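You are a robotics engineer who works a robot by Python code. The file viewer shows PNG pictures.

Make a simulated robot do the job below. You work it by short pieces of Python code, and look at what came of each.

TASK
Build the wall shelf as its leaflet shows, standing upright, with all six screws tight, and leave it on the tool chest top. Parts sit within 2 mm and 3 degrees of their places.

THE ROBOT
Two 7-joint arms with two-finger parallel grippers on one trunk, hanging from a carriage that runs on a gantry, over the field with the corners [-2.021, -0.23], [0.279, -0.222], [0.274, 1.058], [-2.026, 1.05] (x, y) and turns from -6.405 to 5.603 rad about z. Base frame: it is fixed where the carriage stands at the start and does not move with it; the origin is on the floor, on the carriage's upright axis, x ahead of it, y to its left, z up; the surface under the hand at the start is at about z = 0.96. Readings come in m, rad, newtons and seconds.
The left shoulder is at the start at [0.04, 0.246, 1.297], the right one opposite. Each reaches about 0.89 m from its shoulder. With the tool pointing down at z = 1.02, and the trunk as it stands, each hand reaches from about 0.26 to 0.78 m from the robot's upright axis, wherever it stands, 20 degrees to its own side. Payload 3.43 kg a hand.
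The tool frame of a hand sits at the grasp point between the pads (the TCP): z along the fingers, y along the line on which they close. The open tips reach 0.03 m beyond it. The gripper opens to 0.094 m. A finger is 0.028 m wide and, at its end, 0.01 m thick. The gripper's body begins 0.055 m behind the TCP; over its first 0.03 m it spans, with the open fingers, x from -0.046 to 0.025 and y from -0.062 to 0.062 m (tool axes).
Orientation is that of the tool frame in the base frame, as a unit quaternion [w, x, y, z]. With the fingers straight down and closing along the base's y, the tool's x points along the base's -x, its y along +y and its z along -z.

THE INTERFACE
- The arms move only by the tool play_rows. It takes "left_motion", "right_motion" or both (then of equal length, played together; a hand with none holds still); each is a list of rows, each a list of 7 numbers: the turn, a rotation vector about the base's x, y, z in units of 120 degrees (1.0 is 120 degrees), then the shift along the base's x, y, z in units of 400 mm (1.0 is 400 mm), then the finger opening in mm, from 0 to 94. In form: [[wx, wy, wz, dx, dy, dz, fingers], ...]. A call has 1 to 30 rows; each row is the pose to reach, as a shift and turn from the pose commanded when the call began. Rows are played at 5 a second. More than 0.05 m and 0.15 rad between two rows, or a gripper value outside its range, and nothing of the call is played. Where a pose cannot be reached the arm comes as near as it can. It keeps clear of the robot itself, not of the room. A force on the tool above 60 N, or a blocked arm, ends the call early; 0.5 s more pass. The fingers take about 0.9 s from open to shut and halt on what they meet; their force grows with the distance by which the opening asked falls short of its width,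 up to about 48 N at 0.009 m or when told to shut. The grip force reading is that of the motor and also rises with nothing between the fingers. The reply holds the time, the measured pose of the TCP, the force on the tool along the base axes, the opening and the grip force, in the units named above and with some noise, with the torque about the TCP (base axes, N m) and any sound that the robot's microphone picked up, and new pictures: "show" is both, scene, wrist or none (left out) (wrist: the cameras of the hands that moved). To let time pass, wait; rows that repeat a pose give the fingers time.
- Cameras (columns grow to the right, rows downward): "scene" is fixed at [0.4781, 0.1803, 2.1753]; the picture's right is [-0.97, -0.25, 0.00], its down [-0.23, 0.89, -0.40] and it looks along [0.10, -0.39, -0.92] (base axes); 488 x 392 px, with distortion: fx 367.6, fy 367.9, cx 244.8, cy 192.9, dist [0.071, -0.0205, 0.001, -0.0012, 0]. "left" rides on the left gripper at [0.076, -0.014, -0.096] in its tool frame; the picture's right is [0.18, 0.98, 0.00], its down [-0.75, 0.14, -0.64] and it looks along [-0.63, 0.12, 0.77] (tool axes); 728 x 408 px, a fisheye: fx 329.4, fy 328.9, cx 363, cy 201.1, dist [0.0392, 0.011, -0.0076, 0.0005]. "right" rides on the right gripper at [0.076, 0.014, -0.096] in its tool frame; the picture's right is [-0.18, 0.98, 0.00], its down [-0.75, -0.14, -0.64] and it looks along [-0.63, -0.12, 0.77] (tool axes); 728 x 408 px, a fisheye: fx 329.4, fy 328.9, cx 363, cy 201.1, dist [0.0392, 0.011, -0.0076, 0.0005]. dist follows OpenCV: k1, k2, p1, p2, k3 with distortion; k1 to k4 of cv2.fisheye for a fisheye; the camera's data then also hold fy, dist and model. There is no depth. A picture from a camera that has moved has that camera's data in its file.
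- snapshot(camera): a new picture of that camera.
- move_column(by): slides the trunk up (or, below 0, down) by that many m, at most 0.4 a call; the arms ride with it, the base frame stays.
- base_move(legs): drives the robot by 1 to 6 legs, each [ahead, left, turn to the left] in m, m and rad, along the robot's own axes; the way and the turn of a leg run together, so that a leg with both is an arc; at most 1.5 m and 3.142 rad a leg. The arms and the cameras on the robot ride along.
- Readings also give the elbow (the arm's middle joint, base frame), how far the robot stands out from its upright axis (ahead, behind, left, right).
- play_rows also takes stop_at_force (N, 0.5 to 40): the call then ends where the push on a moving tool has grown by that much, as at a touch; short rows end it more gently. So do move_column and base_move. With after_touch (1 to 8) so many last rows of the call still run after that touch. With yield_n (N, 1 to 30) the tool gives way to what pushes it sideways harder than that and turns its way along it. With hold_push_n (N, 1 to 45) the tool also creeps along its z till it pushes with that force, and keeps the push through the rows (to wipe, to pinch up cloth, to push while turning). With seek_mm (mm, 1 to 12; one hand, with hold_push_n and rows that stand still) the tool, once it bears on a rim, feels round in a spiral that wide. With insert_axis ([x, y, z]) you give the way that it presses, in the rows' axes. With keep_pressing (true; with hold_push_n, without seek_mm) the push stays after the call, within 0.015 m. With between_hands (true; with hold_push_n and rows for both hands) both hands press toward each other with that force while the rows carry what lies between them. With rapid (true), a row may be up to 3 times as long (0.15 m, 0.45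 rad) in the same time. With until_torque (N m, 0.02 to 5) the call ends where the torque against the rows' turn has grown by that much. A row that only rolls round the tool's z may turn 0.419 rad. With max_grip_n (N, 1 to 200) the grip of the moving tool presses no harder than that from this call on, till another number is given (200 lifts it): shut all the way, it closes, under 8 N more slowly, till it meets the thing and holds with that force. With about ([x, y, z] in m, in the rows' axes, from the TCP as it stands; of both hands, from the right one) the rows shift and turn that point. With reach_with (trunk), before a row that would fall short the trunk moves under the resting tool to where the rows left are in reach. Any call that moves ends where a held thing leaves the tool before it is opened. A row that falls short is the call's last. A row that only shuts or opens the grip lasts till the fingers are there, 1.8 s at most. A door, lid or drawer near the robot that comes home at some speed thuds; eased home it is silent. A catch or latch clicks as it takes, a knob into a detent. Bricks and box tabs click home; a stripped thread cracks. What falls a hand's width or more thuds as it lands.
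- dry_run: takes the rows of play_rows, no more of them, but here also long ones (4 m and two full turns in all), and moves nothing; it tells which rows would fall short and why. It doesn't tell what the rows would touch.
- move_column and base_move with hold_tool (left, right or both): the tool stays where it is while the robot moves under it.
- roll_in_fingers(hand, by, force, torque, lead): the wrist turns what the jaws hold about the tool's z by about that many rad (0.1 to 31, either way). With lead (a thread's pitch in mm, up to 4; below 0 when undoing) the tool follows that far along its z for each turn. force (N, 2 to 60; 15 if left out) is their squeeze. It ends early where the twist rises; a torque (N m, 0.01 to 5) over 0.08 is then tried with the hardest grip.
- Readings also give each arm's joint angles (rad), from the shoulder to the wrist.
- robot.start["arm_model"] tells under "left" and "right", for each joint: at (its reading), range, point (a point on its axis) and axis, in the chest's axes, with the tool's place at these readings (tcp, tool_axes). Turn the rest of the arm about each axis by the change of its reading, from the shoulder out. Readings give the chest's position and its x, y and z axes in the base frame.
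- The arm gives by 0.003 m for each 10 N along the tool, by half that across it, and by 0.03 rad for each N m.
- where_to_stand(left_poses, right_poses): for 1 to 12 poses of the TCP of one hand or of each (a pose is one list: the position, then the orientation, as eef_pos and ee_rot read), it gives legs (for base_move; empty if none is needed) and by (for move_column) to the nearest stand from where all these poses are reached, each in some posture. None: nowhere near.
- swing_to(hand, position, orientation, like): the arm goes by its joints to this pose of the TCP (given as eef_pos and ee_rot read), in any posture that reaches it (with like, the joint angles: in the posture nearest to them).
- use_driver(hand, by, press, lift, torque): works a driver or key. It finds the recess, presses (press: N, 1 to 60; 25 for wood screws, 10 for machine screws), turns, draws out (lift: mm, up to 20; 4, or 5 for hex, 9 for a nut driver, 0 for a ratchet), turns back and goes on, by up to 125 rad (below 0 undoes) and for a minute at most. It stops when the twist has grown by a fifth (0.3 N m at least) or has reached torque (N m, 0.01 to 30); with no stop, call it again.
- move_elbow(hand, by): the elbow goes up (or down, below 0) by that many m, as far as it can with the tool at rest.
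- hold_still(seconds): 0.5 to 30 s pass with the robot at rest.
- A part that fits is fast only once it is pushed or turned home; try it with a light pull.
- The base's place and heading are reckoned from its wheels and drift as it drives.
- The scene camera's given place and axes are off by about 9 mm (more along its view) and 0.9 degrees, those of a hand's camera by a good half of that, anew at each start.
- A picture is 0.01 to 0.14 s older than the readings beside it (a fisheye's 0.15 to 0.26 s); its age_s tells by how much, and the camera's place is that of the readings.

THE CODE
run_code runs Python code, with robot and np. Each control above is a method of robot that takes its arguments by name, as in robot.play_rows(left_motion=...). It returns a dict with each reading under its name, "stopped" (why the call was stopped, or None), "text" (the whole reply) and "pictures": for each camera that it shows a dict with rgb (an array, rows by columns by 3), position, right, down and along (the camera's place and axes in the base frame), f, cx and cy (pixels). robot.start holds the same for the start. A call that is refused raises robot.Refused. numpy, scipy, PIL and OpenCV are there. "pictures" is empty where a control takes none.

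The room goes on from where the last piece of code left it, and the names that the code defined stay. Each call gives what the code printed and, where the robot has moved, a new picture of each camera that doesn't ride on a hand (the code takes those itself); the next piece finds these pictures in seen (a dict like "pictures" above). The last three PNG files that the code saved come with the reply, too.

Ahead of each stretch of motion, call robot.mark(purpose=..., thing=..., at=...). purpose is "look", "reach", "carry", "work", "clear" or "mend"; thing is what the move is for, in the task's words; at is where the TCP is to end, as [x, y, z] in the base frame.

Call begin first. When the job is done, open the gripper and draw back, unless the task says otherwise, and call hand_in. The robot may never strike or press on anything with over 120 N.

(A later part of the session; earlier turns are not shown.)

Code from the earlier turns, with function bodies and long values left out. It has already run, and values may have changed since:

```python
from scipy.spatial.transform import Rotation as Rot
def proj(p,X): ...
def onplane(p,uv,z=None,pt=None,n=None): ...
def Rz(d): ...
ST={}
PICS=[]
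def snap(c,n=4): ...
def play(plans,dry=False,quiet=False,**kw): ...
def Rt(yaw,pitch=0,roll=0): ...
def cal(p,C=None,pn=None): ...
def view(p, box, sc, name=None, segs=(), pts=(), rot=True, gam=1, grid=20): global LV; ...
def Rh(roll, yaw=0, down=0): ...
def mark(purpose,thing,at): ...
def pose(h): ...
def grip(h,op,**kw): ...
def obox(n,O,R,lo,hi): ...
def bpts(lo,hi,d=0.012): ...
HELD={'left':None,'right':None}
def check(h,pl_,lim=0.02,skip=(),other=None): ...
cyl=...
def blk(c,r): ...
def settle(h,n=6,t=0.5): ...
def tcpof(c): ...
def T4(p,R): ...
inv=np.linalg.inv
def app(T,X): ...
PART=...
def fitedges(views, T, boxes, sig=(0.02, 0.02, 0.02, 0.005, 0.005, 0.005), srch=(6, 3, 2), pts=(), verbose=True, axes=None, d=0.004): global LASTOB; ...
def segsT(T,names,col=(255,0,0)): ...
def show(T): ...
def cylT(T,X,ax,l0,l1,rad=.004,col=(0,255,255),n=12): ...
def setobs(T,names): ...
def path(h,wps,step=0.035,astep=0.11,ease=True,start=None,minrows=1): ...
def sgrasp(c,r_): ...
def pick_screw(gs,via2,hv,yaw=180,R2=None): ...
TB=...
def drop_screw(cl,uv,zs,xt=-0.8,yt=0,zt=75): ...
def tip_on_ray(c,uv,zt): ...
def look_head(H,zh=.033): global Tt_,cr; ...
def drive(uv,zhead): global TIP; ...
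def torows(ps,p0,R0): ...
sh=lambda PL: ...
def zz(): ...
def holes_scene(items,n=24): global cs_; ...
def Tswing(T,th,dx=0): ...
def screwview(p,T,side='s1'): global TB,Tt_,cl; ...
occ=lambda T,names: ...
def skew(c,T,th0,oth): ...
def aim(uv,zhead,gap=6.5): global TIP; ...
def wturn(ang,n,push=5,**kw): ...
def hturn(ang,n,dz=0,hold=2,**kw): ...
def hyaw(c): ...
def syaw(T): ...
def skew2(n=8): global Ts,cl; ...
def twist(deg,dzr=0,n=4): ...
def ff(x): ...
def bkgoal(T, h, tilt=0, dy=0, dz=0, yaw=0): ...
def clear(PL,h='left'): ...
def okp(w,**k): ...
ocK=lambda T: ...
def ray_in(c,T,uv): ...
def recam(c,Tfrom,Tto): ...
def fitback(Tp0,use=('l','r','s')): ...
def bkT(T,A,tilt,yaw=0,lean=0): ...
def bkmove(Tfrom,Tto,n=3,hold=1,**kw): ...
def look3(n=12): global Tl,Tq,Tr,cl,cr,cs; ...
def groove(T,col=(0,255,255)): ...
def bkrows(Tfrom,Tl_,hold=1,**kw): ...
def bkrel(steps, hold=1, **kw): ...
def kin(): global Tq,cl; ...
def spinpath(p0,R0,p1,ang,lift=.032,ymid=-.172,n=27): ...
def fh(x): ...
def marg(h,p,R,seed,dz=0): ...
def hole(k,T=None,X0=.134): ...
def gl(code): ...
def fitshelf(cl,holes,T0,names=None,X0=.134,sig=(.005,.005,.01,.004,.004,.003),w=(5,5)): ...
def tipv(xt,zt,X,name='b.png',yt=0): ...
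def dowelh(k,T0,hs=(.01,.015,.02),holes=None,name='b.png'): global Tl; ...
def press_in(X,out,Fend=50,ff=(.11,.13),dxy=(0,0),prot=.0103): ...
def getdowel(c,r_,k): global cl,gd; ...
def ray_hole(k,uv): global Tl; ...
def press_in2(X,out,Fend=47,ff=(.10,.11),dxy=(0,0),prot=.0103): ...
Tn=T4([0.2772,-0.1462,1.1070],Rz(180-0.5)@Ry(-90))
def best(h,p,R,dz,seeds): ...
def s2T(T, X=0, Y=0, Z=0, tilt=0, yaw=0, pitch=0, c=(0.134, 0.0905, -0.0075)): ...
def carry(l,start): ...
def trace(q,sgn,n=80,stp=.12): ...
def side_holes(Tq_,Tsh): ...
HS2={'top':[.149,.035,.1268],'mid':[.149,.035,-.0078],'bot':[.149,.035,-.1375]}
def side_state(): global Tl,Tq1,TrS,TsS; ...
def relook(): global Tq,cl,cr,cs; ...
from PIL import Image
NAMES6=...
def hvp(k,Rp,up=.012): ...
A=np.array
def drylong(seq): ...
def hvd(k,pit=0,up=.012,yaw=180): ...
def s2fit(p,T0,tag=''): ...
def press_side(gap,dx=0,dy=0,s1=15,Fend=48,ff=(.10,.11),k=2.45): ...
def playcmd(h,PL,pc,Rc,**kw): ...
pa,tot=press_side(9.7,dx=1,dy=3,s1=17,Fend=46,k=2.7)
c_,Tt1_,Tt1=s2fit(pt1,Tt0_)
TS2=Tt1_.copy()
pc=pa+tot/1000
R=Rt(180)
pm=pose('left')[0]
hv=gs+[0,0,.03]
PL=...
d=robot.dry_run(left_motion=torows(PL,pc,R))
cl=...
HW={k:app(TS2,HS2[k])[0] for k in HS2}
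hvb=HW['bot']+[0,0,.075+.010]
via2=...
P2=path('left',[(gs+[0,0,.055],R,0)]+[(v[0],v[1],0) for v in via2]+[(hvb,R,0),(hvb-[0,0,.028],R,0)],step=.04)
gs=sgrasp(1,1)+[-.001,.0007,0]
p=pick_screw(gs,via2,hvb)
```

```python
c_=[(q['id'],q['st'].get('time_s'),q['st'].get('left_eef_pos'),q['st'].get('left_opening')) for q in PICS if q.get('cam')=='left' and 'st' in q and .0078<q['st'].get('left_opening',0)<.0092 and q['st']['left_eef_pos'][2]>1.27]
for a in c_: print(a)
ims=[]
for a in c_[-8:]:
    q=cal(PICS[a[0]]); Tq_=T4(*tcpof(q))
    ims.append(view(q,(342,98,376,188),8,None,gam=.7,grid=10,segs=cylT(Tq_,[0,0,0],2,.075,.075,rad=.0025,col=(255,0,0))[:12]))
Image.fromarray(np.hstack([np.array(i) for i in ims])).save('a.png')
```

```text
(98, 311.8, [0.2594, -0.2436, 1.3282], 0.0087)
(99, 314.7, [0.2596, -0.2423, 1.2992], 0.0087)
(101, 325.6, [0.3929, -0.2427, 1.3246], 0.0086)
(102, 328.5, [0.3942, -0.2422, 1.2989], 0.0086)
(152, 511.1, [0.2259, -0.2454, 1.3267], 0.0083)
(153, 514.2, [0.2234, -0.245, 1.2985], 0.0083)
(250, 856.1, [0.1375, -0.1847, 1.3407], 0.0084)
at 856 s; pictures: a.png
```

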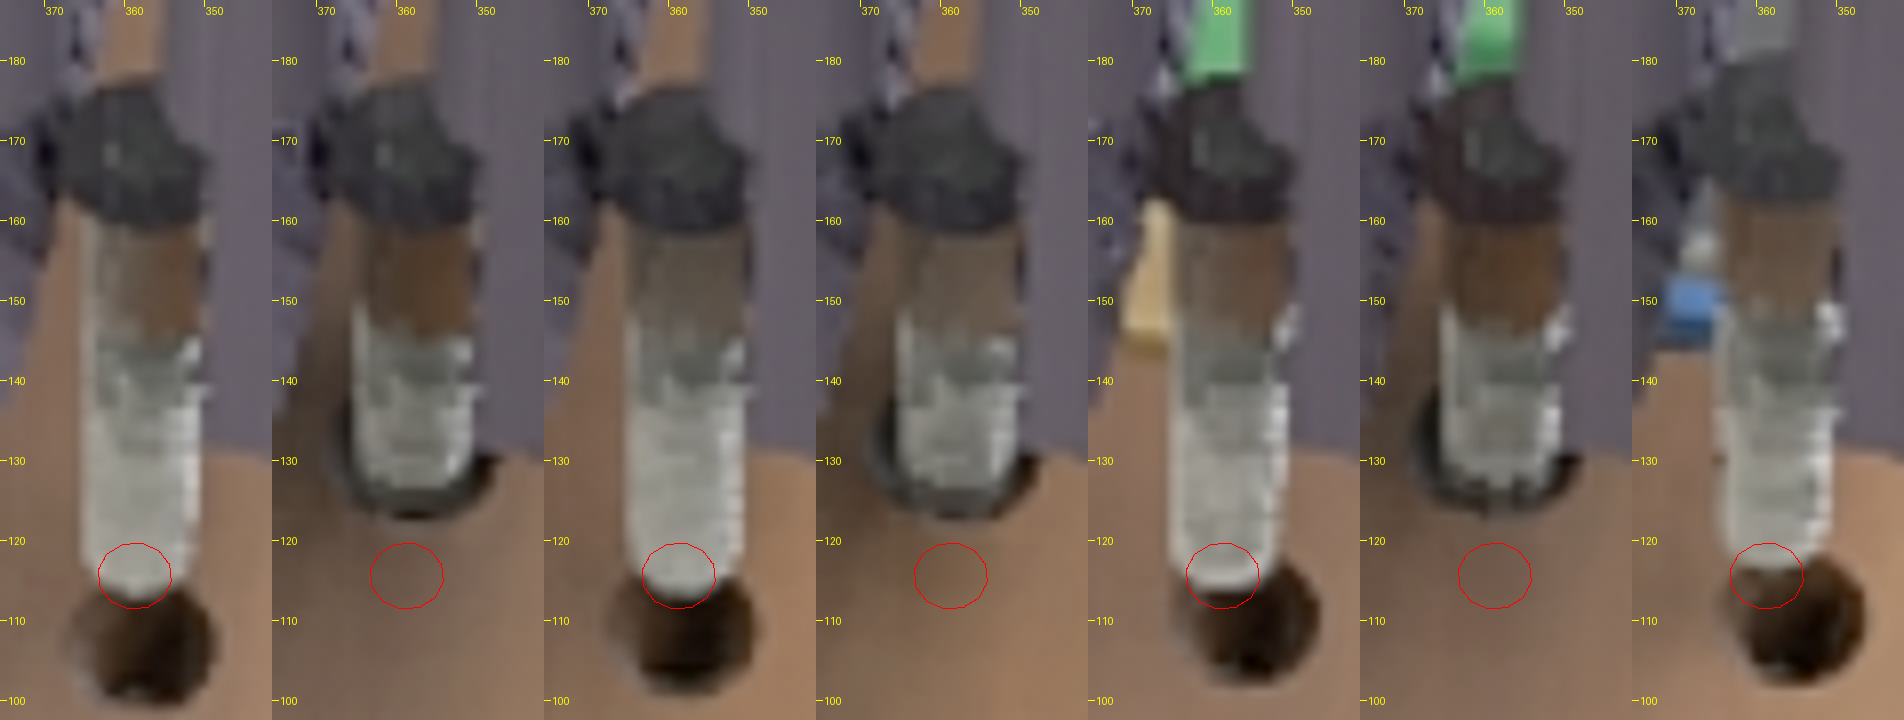

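```python
Hm=app(TB,HS2['bot'])[0]; print(Hm,proj(cl,Hm))
Hs=drop_screw(cl,(356.0,110.0),Hm[2],xt=-2.9,yt=0,zt=74.6)
p=snap('left',8); q=cal(p); view(q,(335,90,385,185),10,'b.png',gam=.7,grid=10)
```

```text
[ 0.1372 -0.1841  1.2547] [[355.8369 108.6418]]
[ 0.1364 -0.1844  1.2547] [-0.8539 -1.4506 83.6215]
t=858.5 stopped=stopped in row 9 (left hand): the force on the tool changed by as much as was asked; the commanded pose now lies on the row's line, as far along as the tool got
 left p=[0.139, -0.1818, 1.3124] q=[-0.004, 1.0, -0.001, 0.002] F=[-0.3, -0.9, 1.2] T=[0.0, -0.01, 0.04] open=0.0084 gf=48.0 j=[1.86, -0.23, -1.89, 1.53, -1.19, 0.31, 1.76]
 left joints allow a turn about the tool's z of: [2.618, -1.222]
 stops so far: 1, the hardest at 74 N
 stopped in row 9 (left hand): the force on the tool changed by as much as was asked; the commanded pose now lies on the row's line, as far along as the tool got
depth 16.758876684324953
at 859 s; pictures: scene, b.png
```

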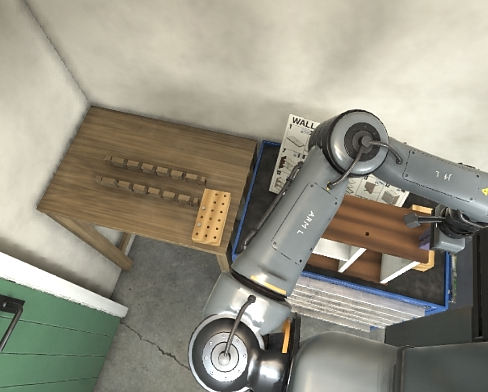

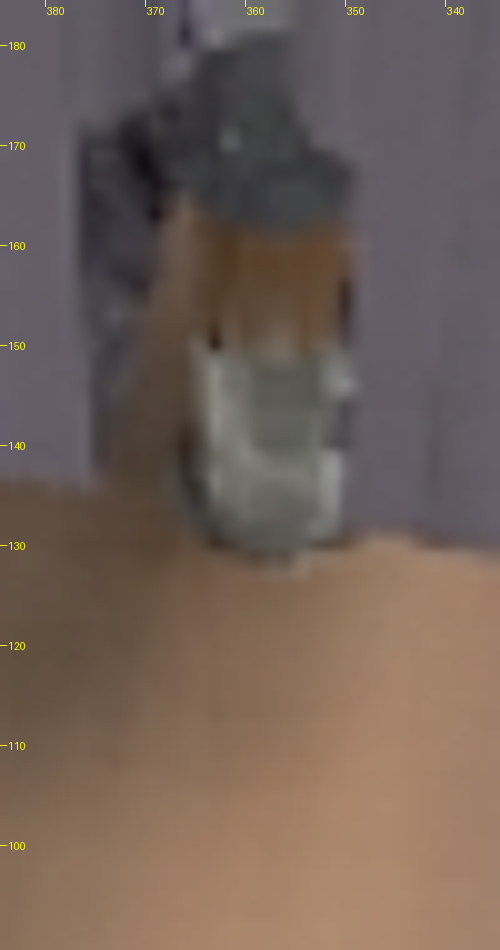

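```python
def release_and_fetch(c,r_,key,off=(-.0025,.0007,0)):
    global gs
    gs=sgrasp(c,r_)+np.array(off); p0=pose('left')[0]; R=Rt(180)
    mark('clear','screw',p0+[0,0,.02]); grip('left',20)
    p0=pose('left')[0]
    PL=[(p0+[0,0,.008],R,20),(p0+[0.002,0,.02],R,20)]
    PL+=path('left',[(A((max(.45,p0[0]+.06),-.21,1.335)),R,20),(A((.58,-.22,1.26)),R,20),(A((.70,(gs[1]-.20)/2,1.14)),R,20),(gs+[0,0,.03],R,20)],start=PL[-1],step=.042)
    check('left',PL,skip=('block',)); t_=drylong(PL); print(t_)
    if 'short' in t_: return
    mark('reach','screw',gs); r=play({'left':PL})
    p=settle('left',8); cl=cal(p)
    S=cyl(gs*[1,1,0],1.0115,1.0115,rad=.005,col=(0,255,0))
    view(cl,(300,80,420,200),7,'a.png',rot=False,segs=S,grid=10); return cl
cl=release_and_fetch(2,1,'mid')
```

```text
t=859.3 stopped=None
 left p=[0.1391, -0.1816, 1.3123] q=[-0.004, 1.0, -0.001, 0.002] F=[-0.3, 0.6, 1.0] T=[0.0, 0.01, 0.05] open=0.0196 gf=0.0 j=[1.86, -0.23, -1.89, 1.53, -1.19, 0.31, 1.76]
 left_mean force: [-0.18, -0.35, -0.08]
 right_mean force: [-0.45, 0.22, -2.93]
 left joints allow a turn about the tool's z of: [2.618, -1.222]
 stops so far: 1, the hardest at 74 N
rows 21 close: {}
every row is in reach
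t=864.0 stopped=None
 left p=[0.7422, -0.1787, 1.0654] q=[0.001, 1.0, -0.001, -0.001] F=[0.5, -0.2, 0.5] T=[-0.01, 0.05, 0.01] open=0.0196 gf=0.0 j=[1.32, 1.16, -2.11, 1.57, -0.8, -0.1, 0.39]
 left joints allow a turn about the tool's z of: [3.491, -2.618]
 stops so far: 1, the hardest at 74 N
at 864 s; pictures: scene, a.png
```

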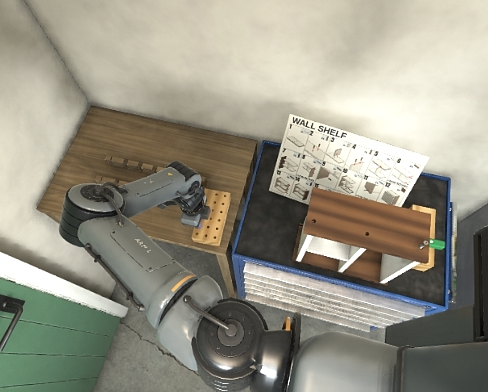

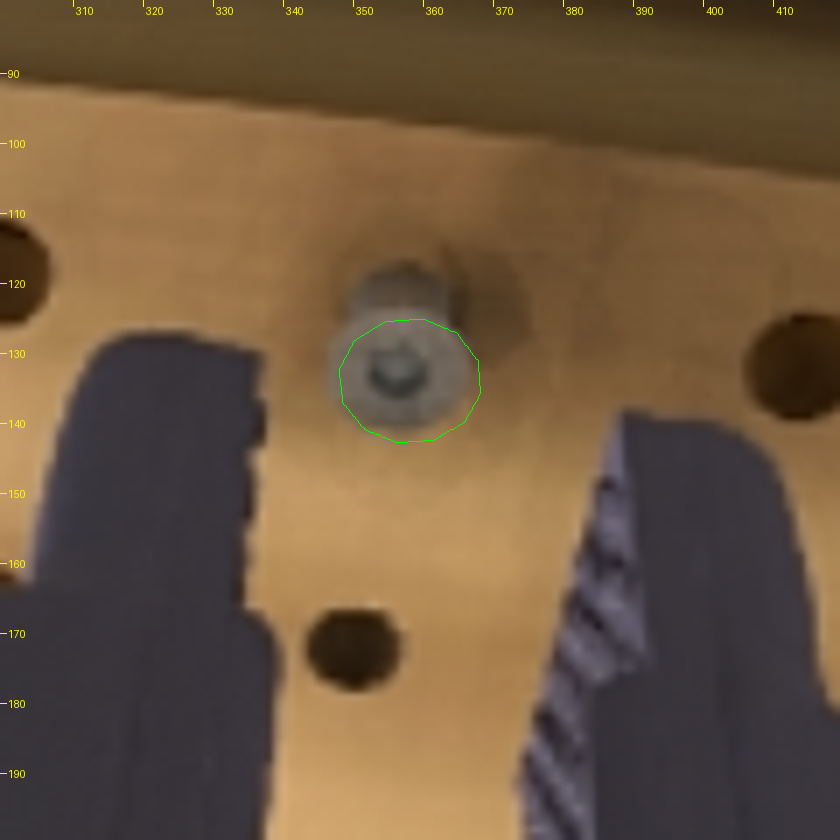

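```python
gs=gs+[0,.0006,0]
hvm=HW['mid']+[0,0,.075+.010]
via2=[(A((.68,-.20,1.17)),Rt(180)),(A((.56,-.215,1.30)),Rt(180)),(A((.45,-.205,1.352)),Rt(180)),(A((.32,-.188,1.352)),Rt(180))]
p=pick_screw(gs,via2,hvm)
if p is not None: screwview(p,TS2,'s2'); Hm=app(TB,HS2['mid'])[0]; print(Hm,proj(cl,Hm))
```

```text
rows 16 close: {('held', 'block'): (0.0142, 0), ('held', 'A_s2'): (0.01, 15)}
dry(23 rows): every row is in reach
t=865.7 stopped=None
 left p=[0.74, -0.1775, 1.0368] q=[-0.001, 1.0, -0.002, 0.003] F=[-0.4, 0.1, -0.2] T=[-0.01, -0.03, -0.01] open=0.0087 gf=47.3 j=[1.25, 1.1, -2.11, 1.5, -0.74, -0.09, 0.39]
 left_mean force: [0.19, -0.22, 0.07]
 right_mean force: [-0.06, 0.03, -2.98]
 left joints allow a turn about the tool's z of: [3.491, -2.793]
 stops so far: 1, the hardest at 74 N
grasp err [ 0.4426 -1.8335  1.0959]
t=870.0 stopped=None
 left p=[0.266, -0.1834, 1.3399] q=[0.002, 1.0, 0.004, -0.001] F=[0.6, 0.7, -0.5] T=[0.0, 0.02, -0.01] open=0.0086 gf=48.0 j=[1.93, 0.15, -1.89, 1.93, -1.2, 0.24, 1.77]
 left joints allow a turn about the tool's z of: [5.061, -1.222]
 stops so far: 1, the hardest at 74 N
located left 118 0.05 [-5.1  1.3  5.8  0.   0.2 -2.4]
delta (mrad,mm) [ 0.2  0.3  0.3 -0.  -0.5 -0.6] sd [2.99 1.98 1.24 3.   0.06 0.17] [(79, 0.12)]
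[ 0.275  -0.149   1.1053] rotvec deg [127.18  -0.52 127.1 ]
   left {10: (30, 0.04), 11: (49, -0.02)}
[ 0.267  -0.1842  1.2542] [[358.7778 107.2434]]
at 871 s; pictures: scene, a.png, b.png
```

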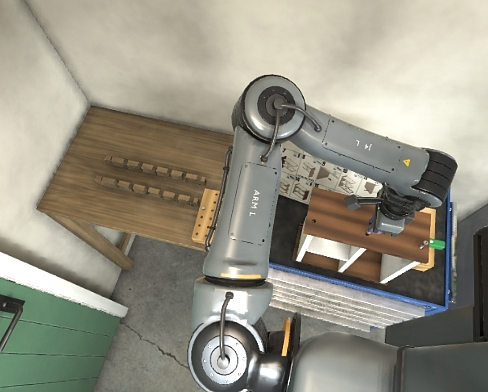

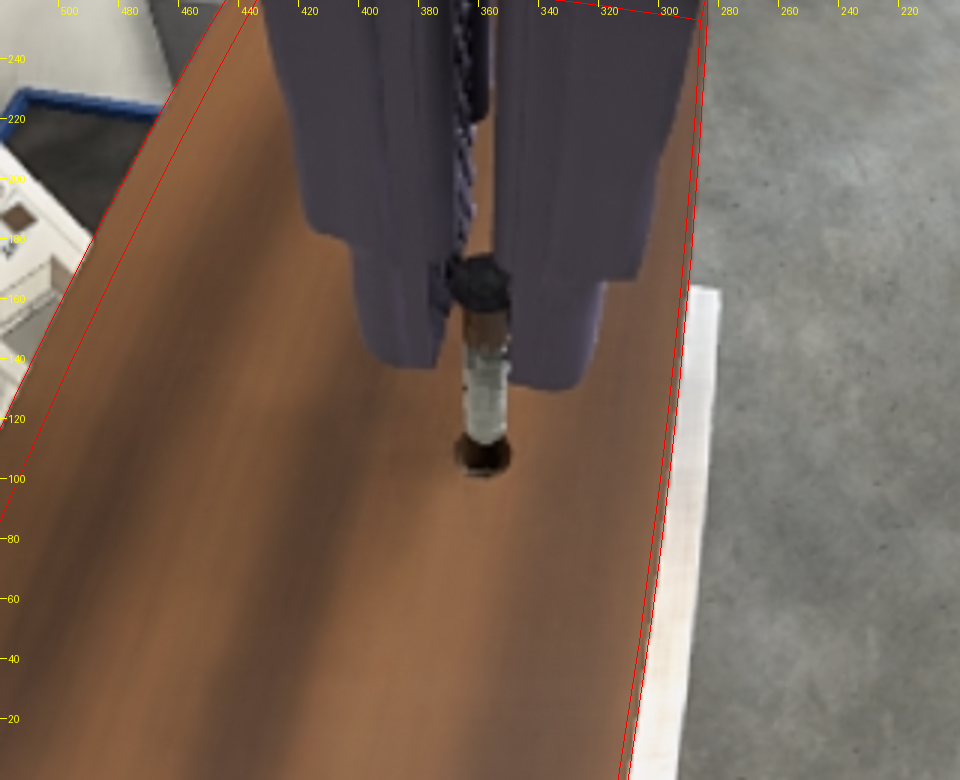

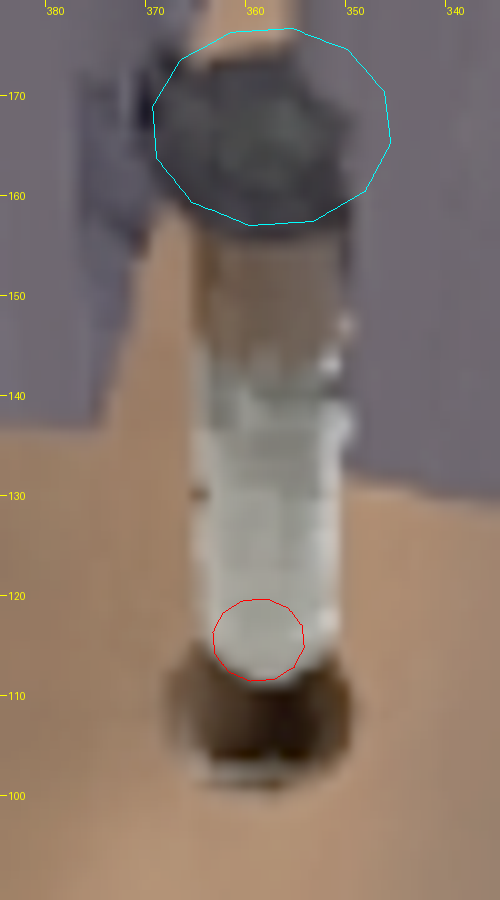

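```python
z_a=pose('left')[0][2]
Hs=drop_screw(cl,(358.7,108.4),1.2545,xt=0.1,yt=0,zt=75.2)
p=snap('left',8); q=cal(p); view(q,(335,90,385,185),10,'b.png',gam=.7,grid=10)
if 1.309<ST['left_eef_pos'][2]<1.3155: cl=release_and_fetch(2,3,'top',off=(-.0025,.001,0))
```

```text
[ 0.2665 -0.1843  1.2545] [ 0.6142 -0.1721 83.1268]
t=872.9 stopped=stopped in row 9 (left hand): the force on the tool changed by as much as was asked; the commanded pose now lies on the row's line, as far along as the tool got
 left p=[0.2663, -0.184, 1.3133] q=[0.002, 1.0, 0.004, -0.001] F=[-0.5, 0.1, 0.3] T=[0.02, 0.02, 0.0] open=0.0086 gf=47.7 j=[1.9, 0.14, -1.93, 1.92, -1.17, 0.19, 1.76]
 left joints allow a turn about the tool's z of: [5.061, -1.222]
 stops so far: 1, the hardest at 74 N
 stopped in row 9 (left hand): the force on the tool changed by as much as was asked; the commanded pose now lies on the row's line, as far along as the tool got
depth 18.847754149613547
t=873.6 stopped=None
 left p=[0.2665, -0.1839, 1.3132] q=[0.002, 1.0, 0.004, -0.001] F=[-0.3, 0.6, -0.2] T=[-0.03, 0.01, -0.03] open=0.0196 gf=0.1 j=[1.9, 0.14, -1.93, 1.92, -1.17, 0.19, 1.76]
 left_mean force: [-0.26, -0.38, 0.39]
 right_mean force: [-0.1, 0.16, -3.08]
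 left joints allow a turn about the tool's z of: [5.061, -1.222]
 stops so far: 1, the hardest at 74 N
rows 18 close: {}
every row is in reach
t=877.6 stopped=None
 left p=[0.7438, -0.2381, 1.0658] q=[-0.001, 1.0, -0.002, 0.001] F=[0.5, 0.1, 0.5] T=[0.0, -0.02, -0.03] open=0.0196 gf=0.0 j=[1.38, 1.0, -2.17, 1.37, -0.81, 0.04, 0.41]
 left joints allow a turn about the tool's z of: [3.491, -2.793]
 stops so far: 1, the hardest at 74 N
at 878 s; pictures: scene, b.png, a.png
```

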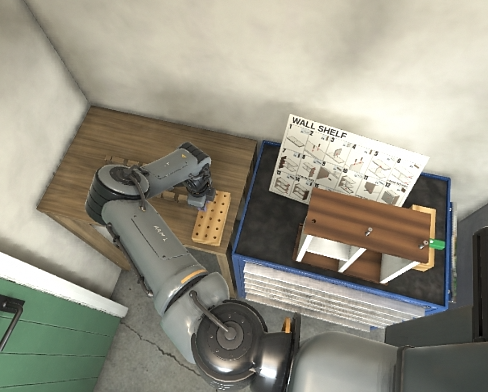

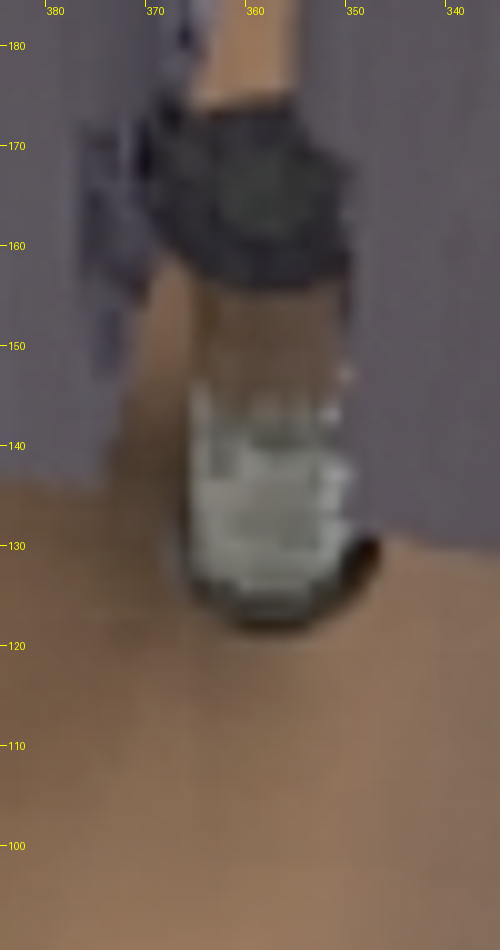

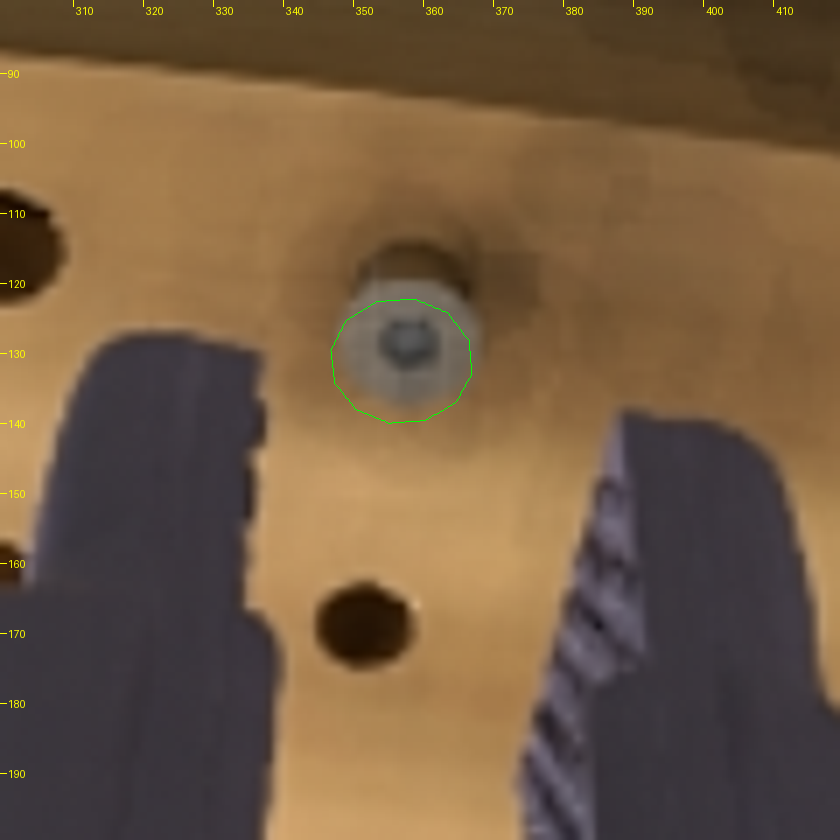

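```python
gs=gs+[0.001,-.0004,0]
hvt=HW['top']+[0,0,.075+.010]
via2=[(A((.68,-.235,1.17)),Rt(180)),(A((.56,-.22,1.30)),Rt(180)),(A((.46,-.195,1.35)),Rt(180))]
p=pick_screw(gs,via2,hvt)
if p is not None: screwview(p,TS2,'s2'); Hm=app(TB,HS2['top'])[0]; print(Hm,proj(cl,Hm))
```

```text
rows 13 close: {('held', 'block'): (0.0137, 0), ('held', 'A_s2'): (0.01, 12)}
dry(20 rows): every row is in reach
t=879.7 stopped=None
 left p=[0.7437, -0.2367, 1.0366] q=[-0.001, 1.0, 0.002, 0.002] F=[-0.3, 0.2, 0.0] T=[-0.01, -0.05, 0.03] open=0.0085 gf=47.6 j=[1.3, 0.95, -2.16, 1.29, -0.75, 0.05, 0.41]
 left_mean force: [-0.15, -0.05, -0.18]
 right_mean force: [0.11, 0.01, -3.18]
 left joints allow a turn about the tool's z of: [3.491, -2.793]
 stops so far: 1, the hardest at 74 N
grasp err [-0.2872  1.0702  0.8648]
t=883.4 stopped=None
 left p=[0.4, -0.187, 1.3388] q=[-0.001, 1.0, 0.002, 0.001] F=[-0.1, 0.0, 0.1] T=[-0.03, 0.0, 0.02] open=0.0087 gf=48.1 j=[1.97, 0.54, -1.97, 2.15, -1.24, 0.19, 1.57]
 left joints allow a turn about the tool's z of: [4.712, -1.396]
 stops so far: 1, the hardest at 74 N
located left 220 0.07 [-4.8 -0.9  6.3 -1.   1.3 -2.1]
delta (mrad,mm) [-0.2  0.2  1.  -0.4 -0.  -0.2] sd [2.73 2.06 1.17 0.07 0.13 0.29] [(123, 0.1)]
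[ 0.2746 -0.1485  1.1057] rotvec deg [127.18  -0.45 127.12]
   left {1: (3, 0.05), 3: (3, 0.08), 6: (32, -0.04), 7: (31, 0.04), 10: (23, 0.04), 11: (31, -0.03)}
[ 0.4012 -0.1845  1.2546] [[355.0517 109.5083]]
at 884 s; pictures: scene, a.png, b.png
```

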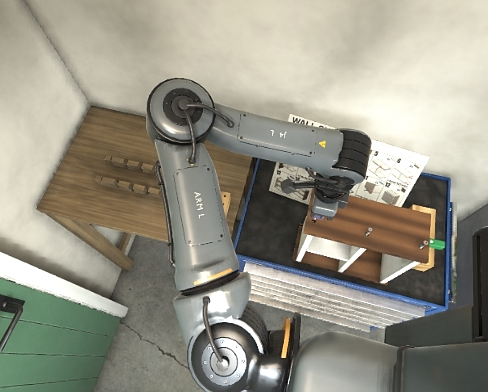

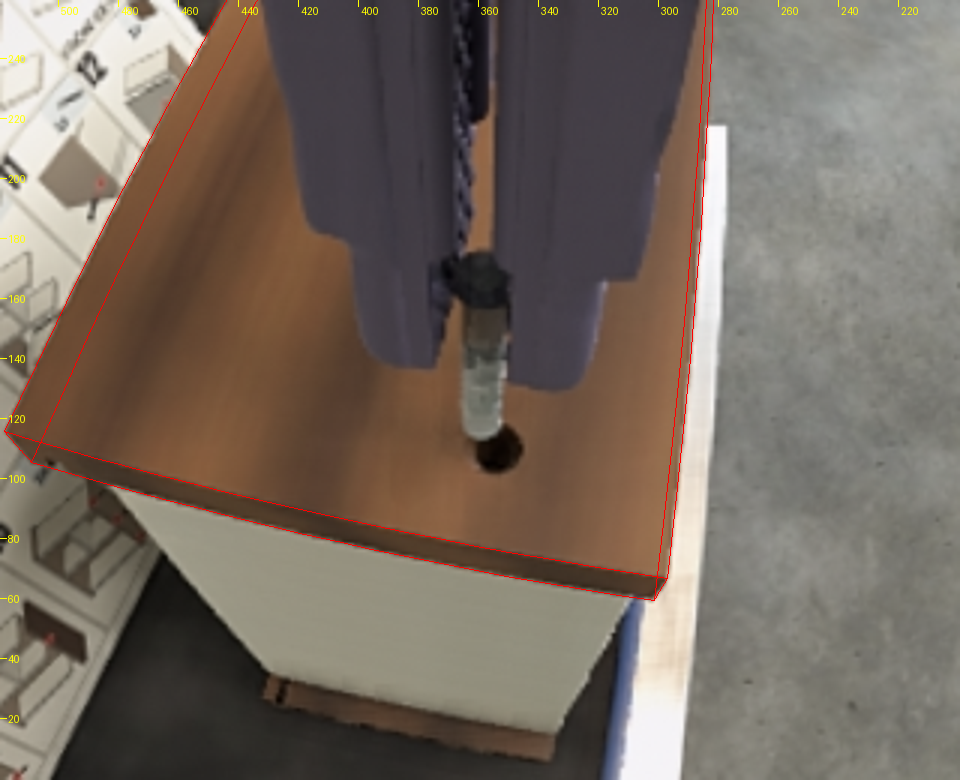

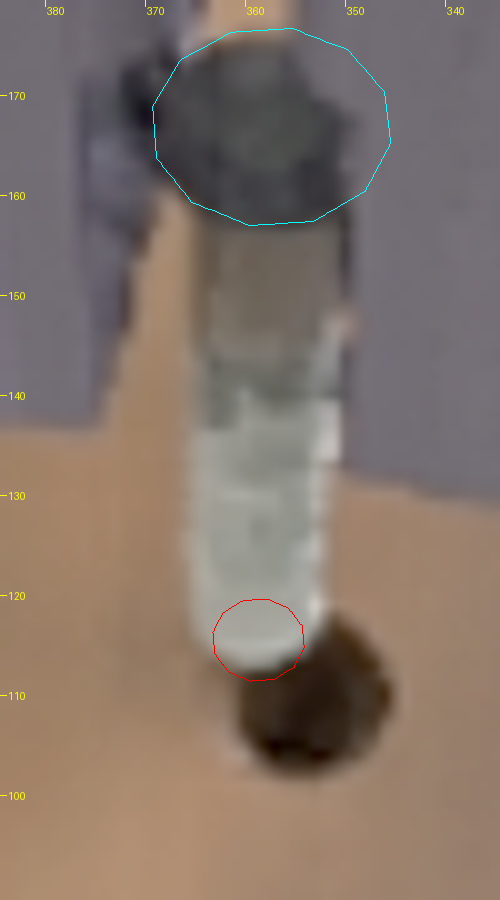

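```python
Hs=drop_screw(cl,(354.8,109.9),1.2546,xt=-0.7,yt=0.5,zt=75)
p=snap('left',8); q=cal(p); view(q,(335,90,385,185),10,'b.png',gam=.7,grid=10)
```

```text
[ 0.401  -0.1844  1.2546] [-0.6835 -2.1545 83.0972]
t=886.2 stopped=stopped in row 9 (left hand): the force on the tool changed by as much as was asked; the commanded pose now lies on the row's line, as far along as the tool got
 left p=[0.4016, -0.1832, 1.3137] q=[-0.001, 1.0, 0.002, 0.001] F=[0.2, -0.1, 0.5] T=[-0.03, 0.01, -0.03] open=0.0087 gf=48.2 j=[1.92, 0.53, -1.99, 2.15, -1.22, 0.12, 1.57]
 left joints allow a turn about the tool's z of: [4.712, -1.396]
 stops so far: 1, the hardest at 74 N
 stopped in row 9 (left hand): the force on the tool changed by as much as was asked; the commanded pose now lies on the row's line, as far along as the tool got
depth 18.244859563053588
at 886 s; pictures: scene, b.png
```

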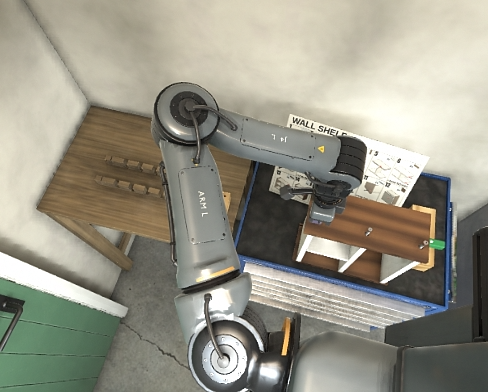

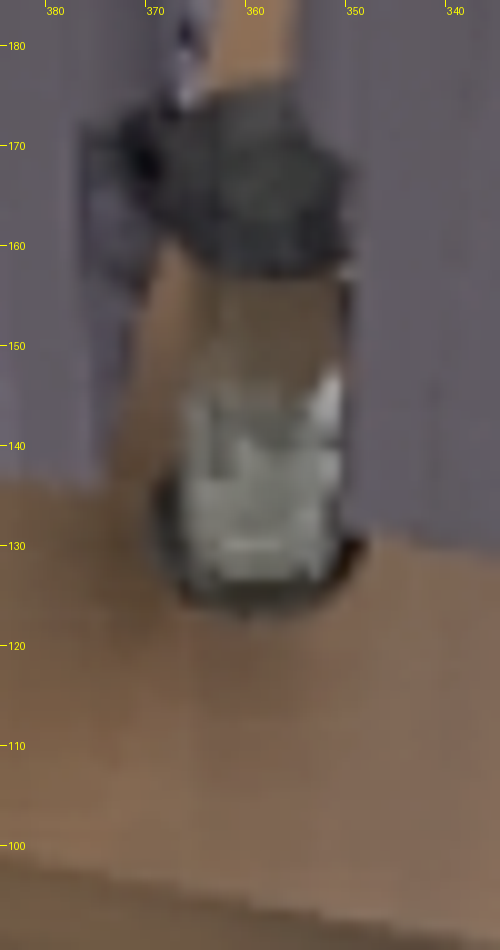

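```python
TS2=TB.copy(); setobs(TS2,NAMES6); HW={k:app(TS2,HS2[k])[0] for k in HS2}
for k,H in HW.items(): obox('sc_'+k,H,np.eye(3),(-.006,-.006,0),(.006,.006,.034))
gd=app(TS2,[0,.046,.026])[0]+[0,0,.003]; pre=gd+[0,.09,0]; print(gd)
p0=pose('left')[0]; R=Rt(180)
PL0=[(p0+[0,0,.008],R,20),(p0+[0.002,0,.02],R,20)]
VV={'a':[(A((.45,-.165,1.335)),Rh(0,-85,52),25),(A((.45,-.11,1.28)),Rh(25,-65,22),35),(A((.37,-.088,1.18)),Rh(68,-28,5),45)],
    'b':[(A((.44,-.15,1.335)),Rh(5,-80,50),25),(A((.42,-.10,1.27)),Rh(35,-55,18),35),(A((.35,-.088,1.17)),Rh(72,-20,3),45)],
    'c':[(A((.47,-.17,1.33)),Rh(0,-85,50),25),(A((.49,-.12,1.26)),Rh(20,-60,20),35),(A((.39,-.09,1.16)),Rh(65,-25,3),45)]}
PLs={}
for nm,via in VV.items():
    PL=PL0+path('left',via+[(pre,Rh(90),45)],start=PL0[-1],astep=.125,step=.04); PLs[nm]=PL
    seq=PL[::2]+[PL[-1],(gd,Rh(90),45),(gd+[0.01,0,.03],Rh(90),45)]+[(gd+[.03,0,.10*np.sin(np.radians(a_*1.5))+.03],Rh(90-a_),45) for a_ in (15,30,45,60,75,90)]+[(A((.33,-.195,1.145)),Rh(0),45),(A((.33,-.10,1.145)),Rh(0),45)]
    print(nm,len(PL),len(seq),drylong(seq)); check('left',PL[2:],lim=.03)
```

```text
[ 0.3003 -0.1947  1.1086]
a 30 26 every row is in reach
rows 28 close: {('tip', 'sc_top'): (0.0154, 0), ('tip', 'A_s2'): (0.0062, 14), ('tip', 'top'): (0.0095, 16), ('tip', 'div'): (0.0159, 26), ('tip', 'mid'): (0.0181, 27)}
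b 29 26 every row is in reach
rows 27 close: {('tip', 'sc_top'): (0.0152, 0), ('tip', 'A_s2'): (0.0092, 13), ('tip', 'top'): (0.0106, 15), ('fing', 'A_s2'): (0.0294, 15), ('tip', 'div'): (0.0161, 25), ('tip', 'mid'): (0.0181, 26)}
c 30 26 every row is in reach
rows 28 close: {('tip', 'sc_top'): (0.015, 0), ('tip', 'A_s2'): (0.0244, 16), ('tip', 'top'): (0.017, 20), ('tip', 'div'): (0.0163, 26), ('tip', 'mid'): (0.0181, 27)}
at 886 s; pictures: scene
```

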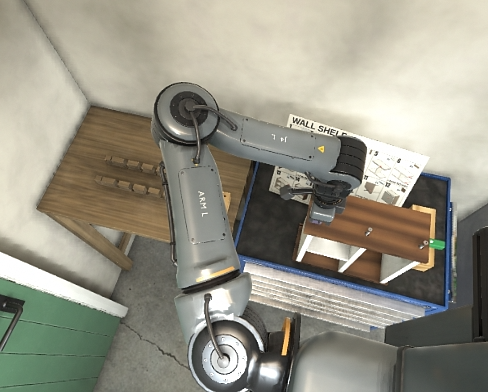

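```python
pre=gd+[0,.094,0]
via=[(A((.455,-.155,1.335)),Rh(3,-82,50),25),(A((.455,-.098,1.265)),Rh(28,-57,19),35),(A((.37,-.083,1.165)),Rh(68,-22,3),45)]
PL=PL0+path('left',via+[(pre,Rh(90),45)],start=PL0[-1],astep=.125,step=.04); t_=drylong(PL); print(len(PL),t_); check('left',PL[2:],lim=.03)
if 'short' not in t_:
    mark('clear','screw',p0+[0,0,.02]); grip('left',20)
    mark('reach','divider',gd); r=play({'left':PL})
    cl=cal(settle('left',10))
    T0=TS2.copy(); T0[2,3]+=.003
    Tl=fitedges([(cl,[])],T0,[PART[n] for n in NAMES6],sig=(.005,.005,.005,.004,.004,.004),srch=(8,4,2,2)); show(Tl)
    view(cl,(0,0,728,408),2,'a.png',rot=False,segs=segsT(Tl,['div','mid','s2','top']))
    cs=cal(snap('scene',30)); view(cs,(280,170,460,300),7,'c.png',gam=.9,rot=False)
```

```text
30 every row is in reach
rows 28 close: {('tip', 'sc_top'): (0.0155, 0), ('tip', 'A_s2'): (0.0203, 15), ('tip', 'top'): (0.0197, 18), ('tip', 'div'): (0.0202, 26), ('tip', 'mid'): (0.0213, 27)}
t=887.0 stopped=None
 left p=[0.4015, -0.1838, 1.3137] q=[-0.001, 1.0, 0.002, 0.001] F=[-1.5, -0.6, -0.1] T=[0.0, 0.02, -0.01] open=0.0196 gf=0.2 j=[1.92, 0.54, -1.99, 2.15, -1.22, 0.12, 1.57]
 left_mean force: [-0.75, -0.6, 0.51]
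 right_mean force: [-0.22, 0.1, -3.45]
 left joints allow a turn about the tool's z of: [4.712, -1.396]
 stops so far: 1, the hardest at 74 N
t=894.1 stopped=None
 left p=[0.2989, -0.1009, 1.1087] q=[0.002, 0.002, 0.708, -0.706] F=[0.3, 0.3, -0.3] T=[-0.01, -0.03, 0.01] open=0.0451 gf=0.1 j=[-0.22, 0.17, -1.26, 1.46, 1.32, 0.24, 1.85]
 left joints allow a turn about the tool's z of: [4.887, -1.571]
 stops so far: 1, the hardest at 74 N
delta (mrad,mm) [ 0.4 -2.8  1.6  3.2  0.1  0.9] sd [0.55 0.29 0.4  0.03 0.05 0.04] [(566, 0.2)]
[ 0.2777 -0.1485  1.1097] rotvec deg [127.06  -0.37 127.36]
at 895 s; pictures: scene, a.png, c.png
```

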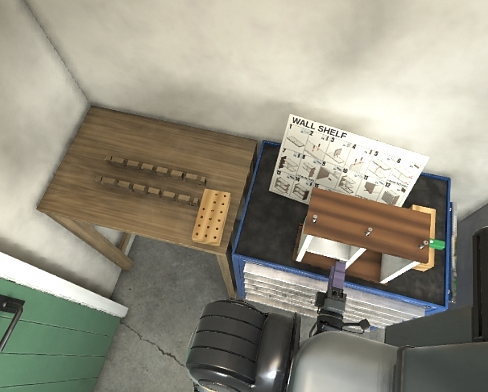

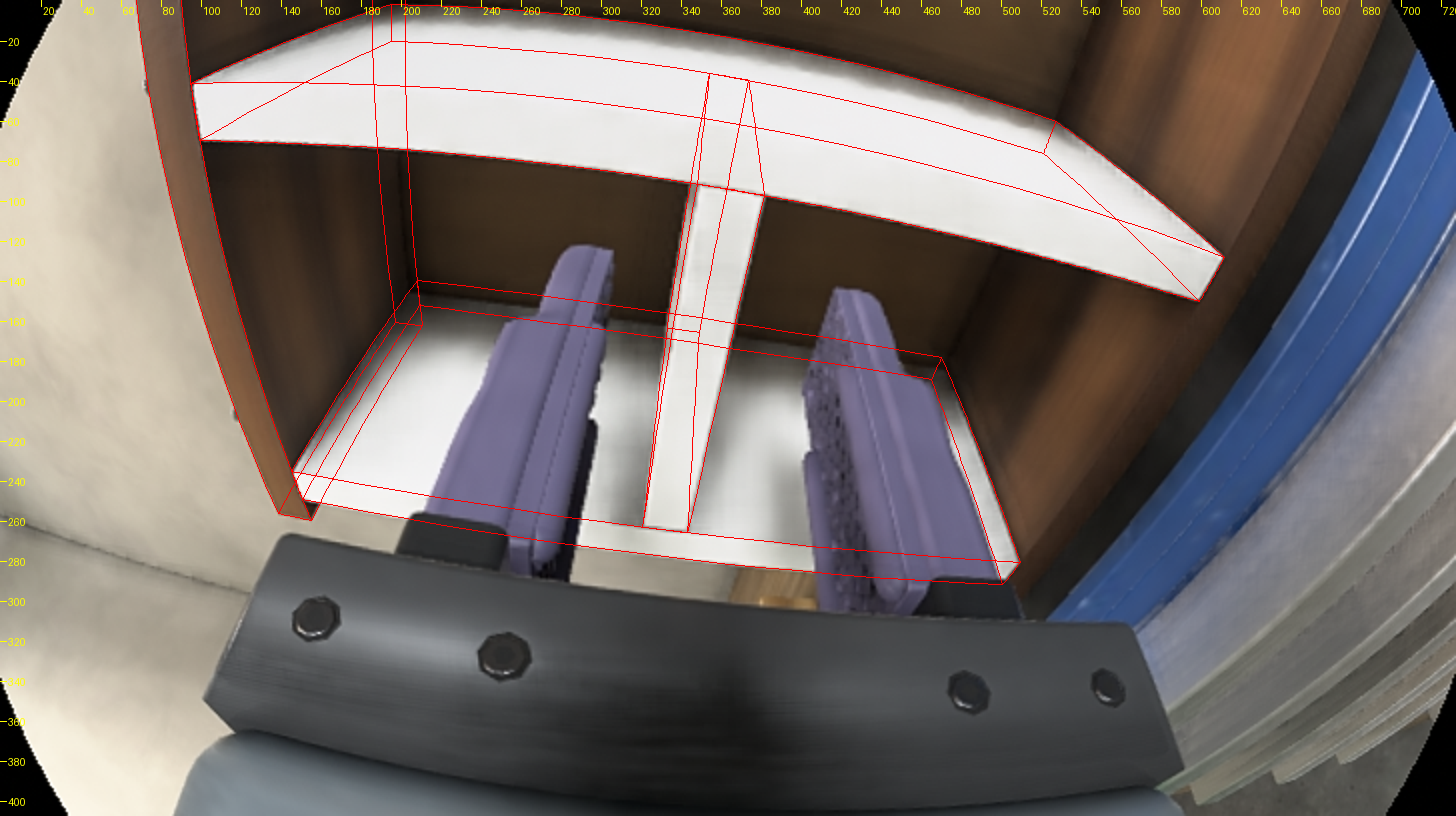

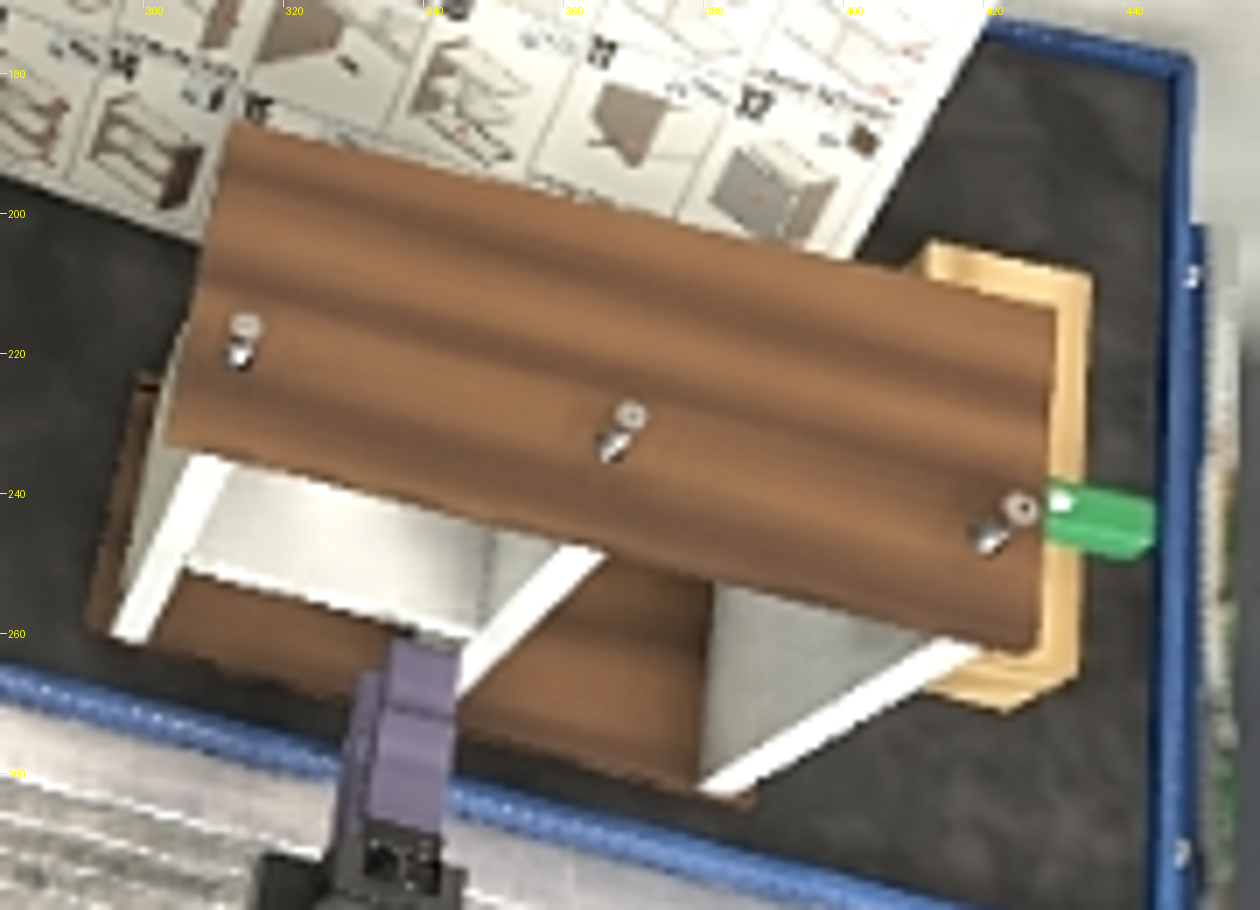

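```python
i1=view(cl,(55,0,155,110),7,None,rot=False,gam=.8,grid=0); i2=view(cl,(115,170,215,280),7,None,rot=False,gam=.8,grid=0); i3=view(cl,(540,70,640,180),7,None,rot=False,gam=.8,grid=0)
Image.fromarray(np.hstack([np.array(i) for i in (i1,i2,i3)])).save('b.png')
for n in ('s2','s1','div','top'):
    Tp=fitedges([(cl,occ(Tl,[m for m in NAMES6 if m!=n]))],Tl,[PART[n]],sig=(.003,.003,.003,.002,.001,.002),srch=(2,2),verbose=False)
    c0=(np.array(PART[n][0])+np.array(PART[n][1]))/2; c0[1]=0; print(n,np.round((app(inv(Tl)@Tp,c0)[0]-c0)*1000,2))
Tk=T4(*tcpof(cl)); pk_=pose('left')[0]; print(Tk[:3,3],pk_,ST['left_eef_pos'])
gdc=app(Tl,[0,.047,.025])[0]; d_=gdc-Tk[:3,3]; Rg=Tl[:3,:3]@Tn[:3,:3].T@Rz(-.5)@Rh(90); dR=Rot.from_matrix(Rg@Tk[:3,:3].T).as_rotvec(); print(gdc,d_,np.degrees(dR), np.round(Rg,4))
```

```text
s2 [-0.12 -0.2  -0.11]
s1 [-0.27  0.07  0.19]
div [-0.16  3.55  1.75]
top [-0.21  0.39  0.63]
[ 0.3001 -0.0989  1.109 ] [ 0.3001 -0.0989  1.109 ] [0.2988, -0.101, 1.1088]
[ 0.3025 -0.1956  1.1096] [ 0.0024 -0.0966  0.0006] [-0.0429  0.4149 -0.3241] [[-1.      0.0023 -0.0041]
 [ 0.0041  0.0017 -1.    ]
 [-0.0023 -1.     -0.0017]]
at 895 s; pictures: none, as the robot has not moved
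```

```python
import os; print(os.getcwd(), i1.size,i2.size,i3.size)
Image.fromarray(np.hstack([np.array(i) for i in (i1,i2,i3)])).resize((1680,616)).save('a.png')
view(cl,(290,70,410,290),4,'b.png',rot=False,gam=1.8,grid=0)
```

```text
/workdir/runs/start0 (700, 770) (700, 770) (700, 770)
at 895 s; pictures: a.png, b.png
```

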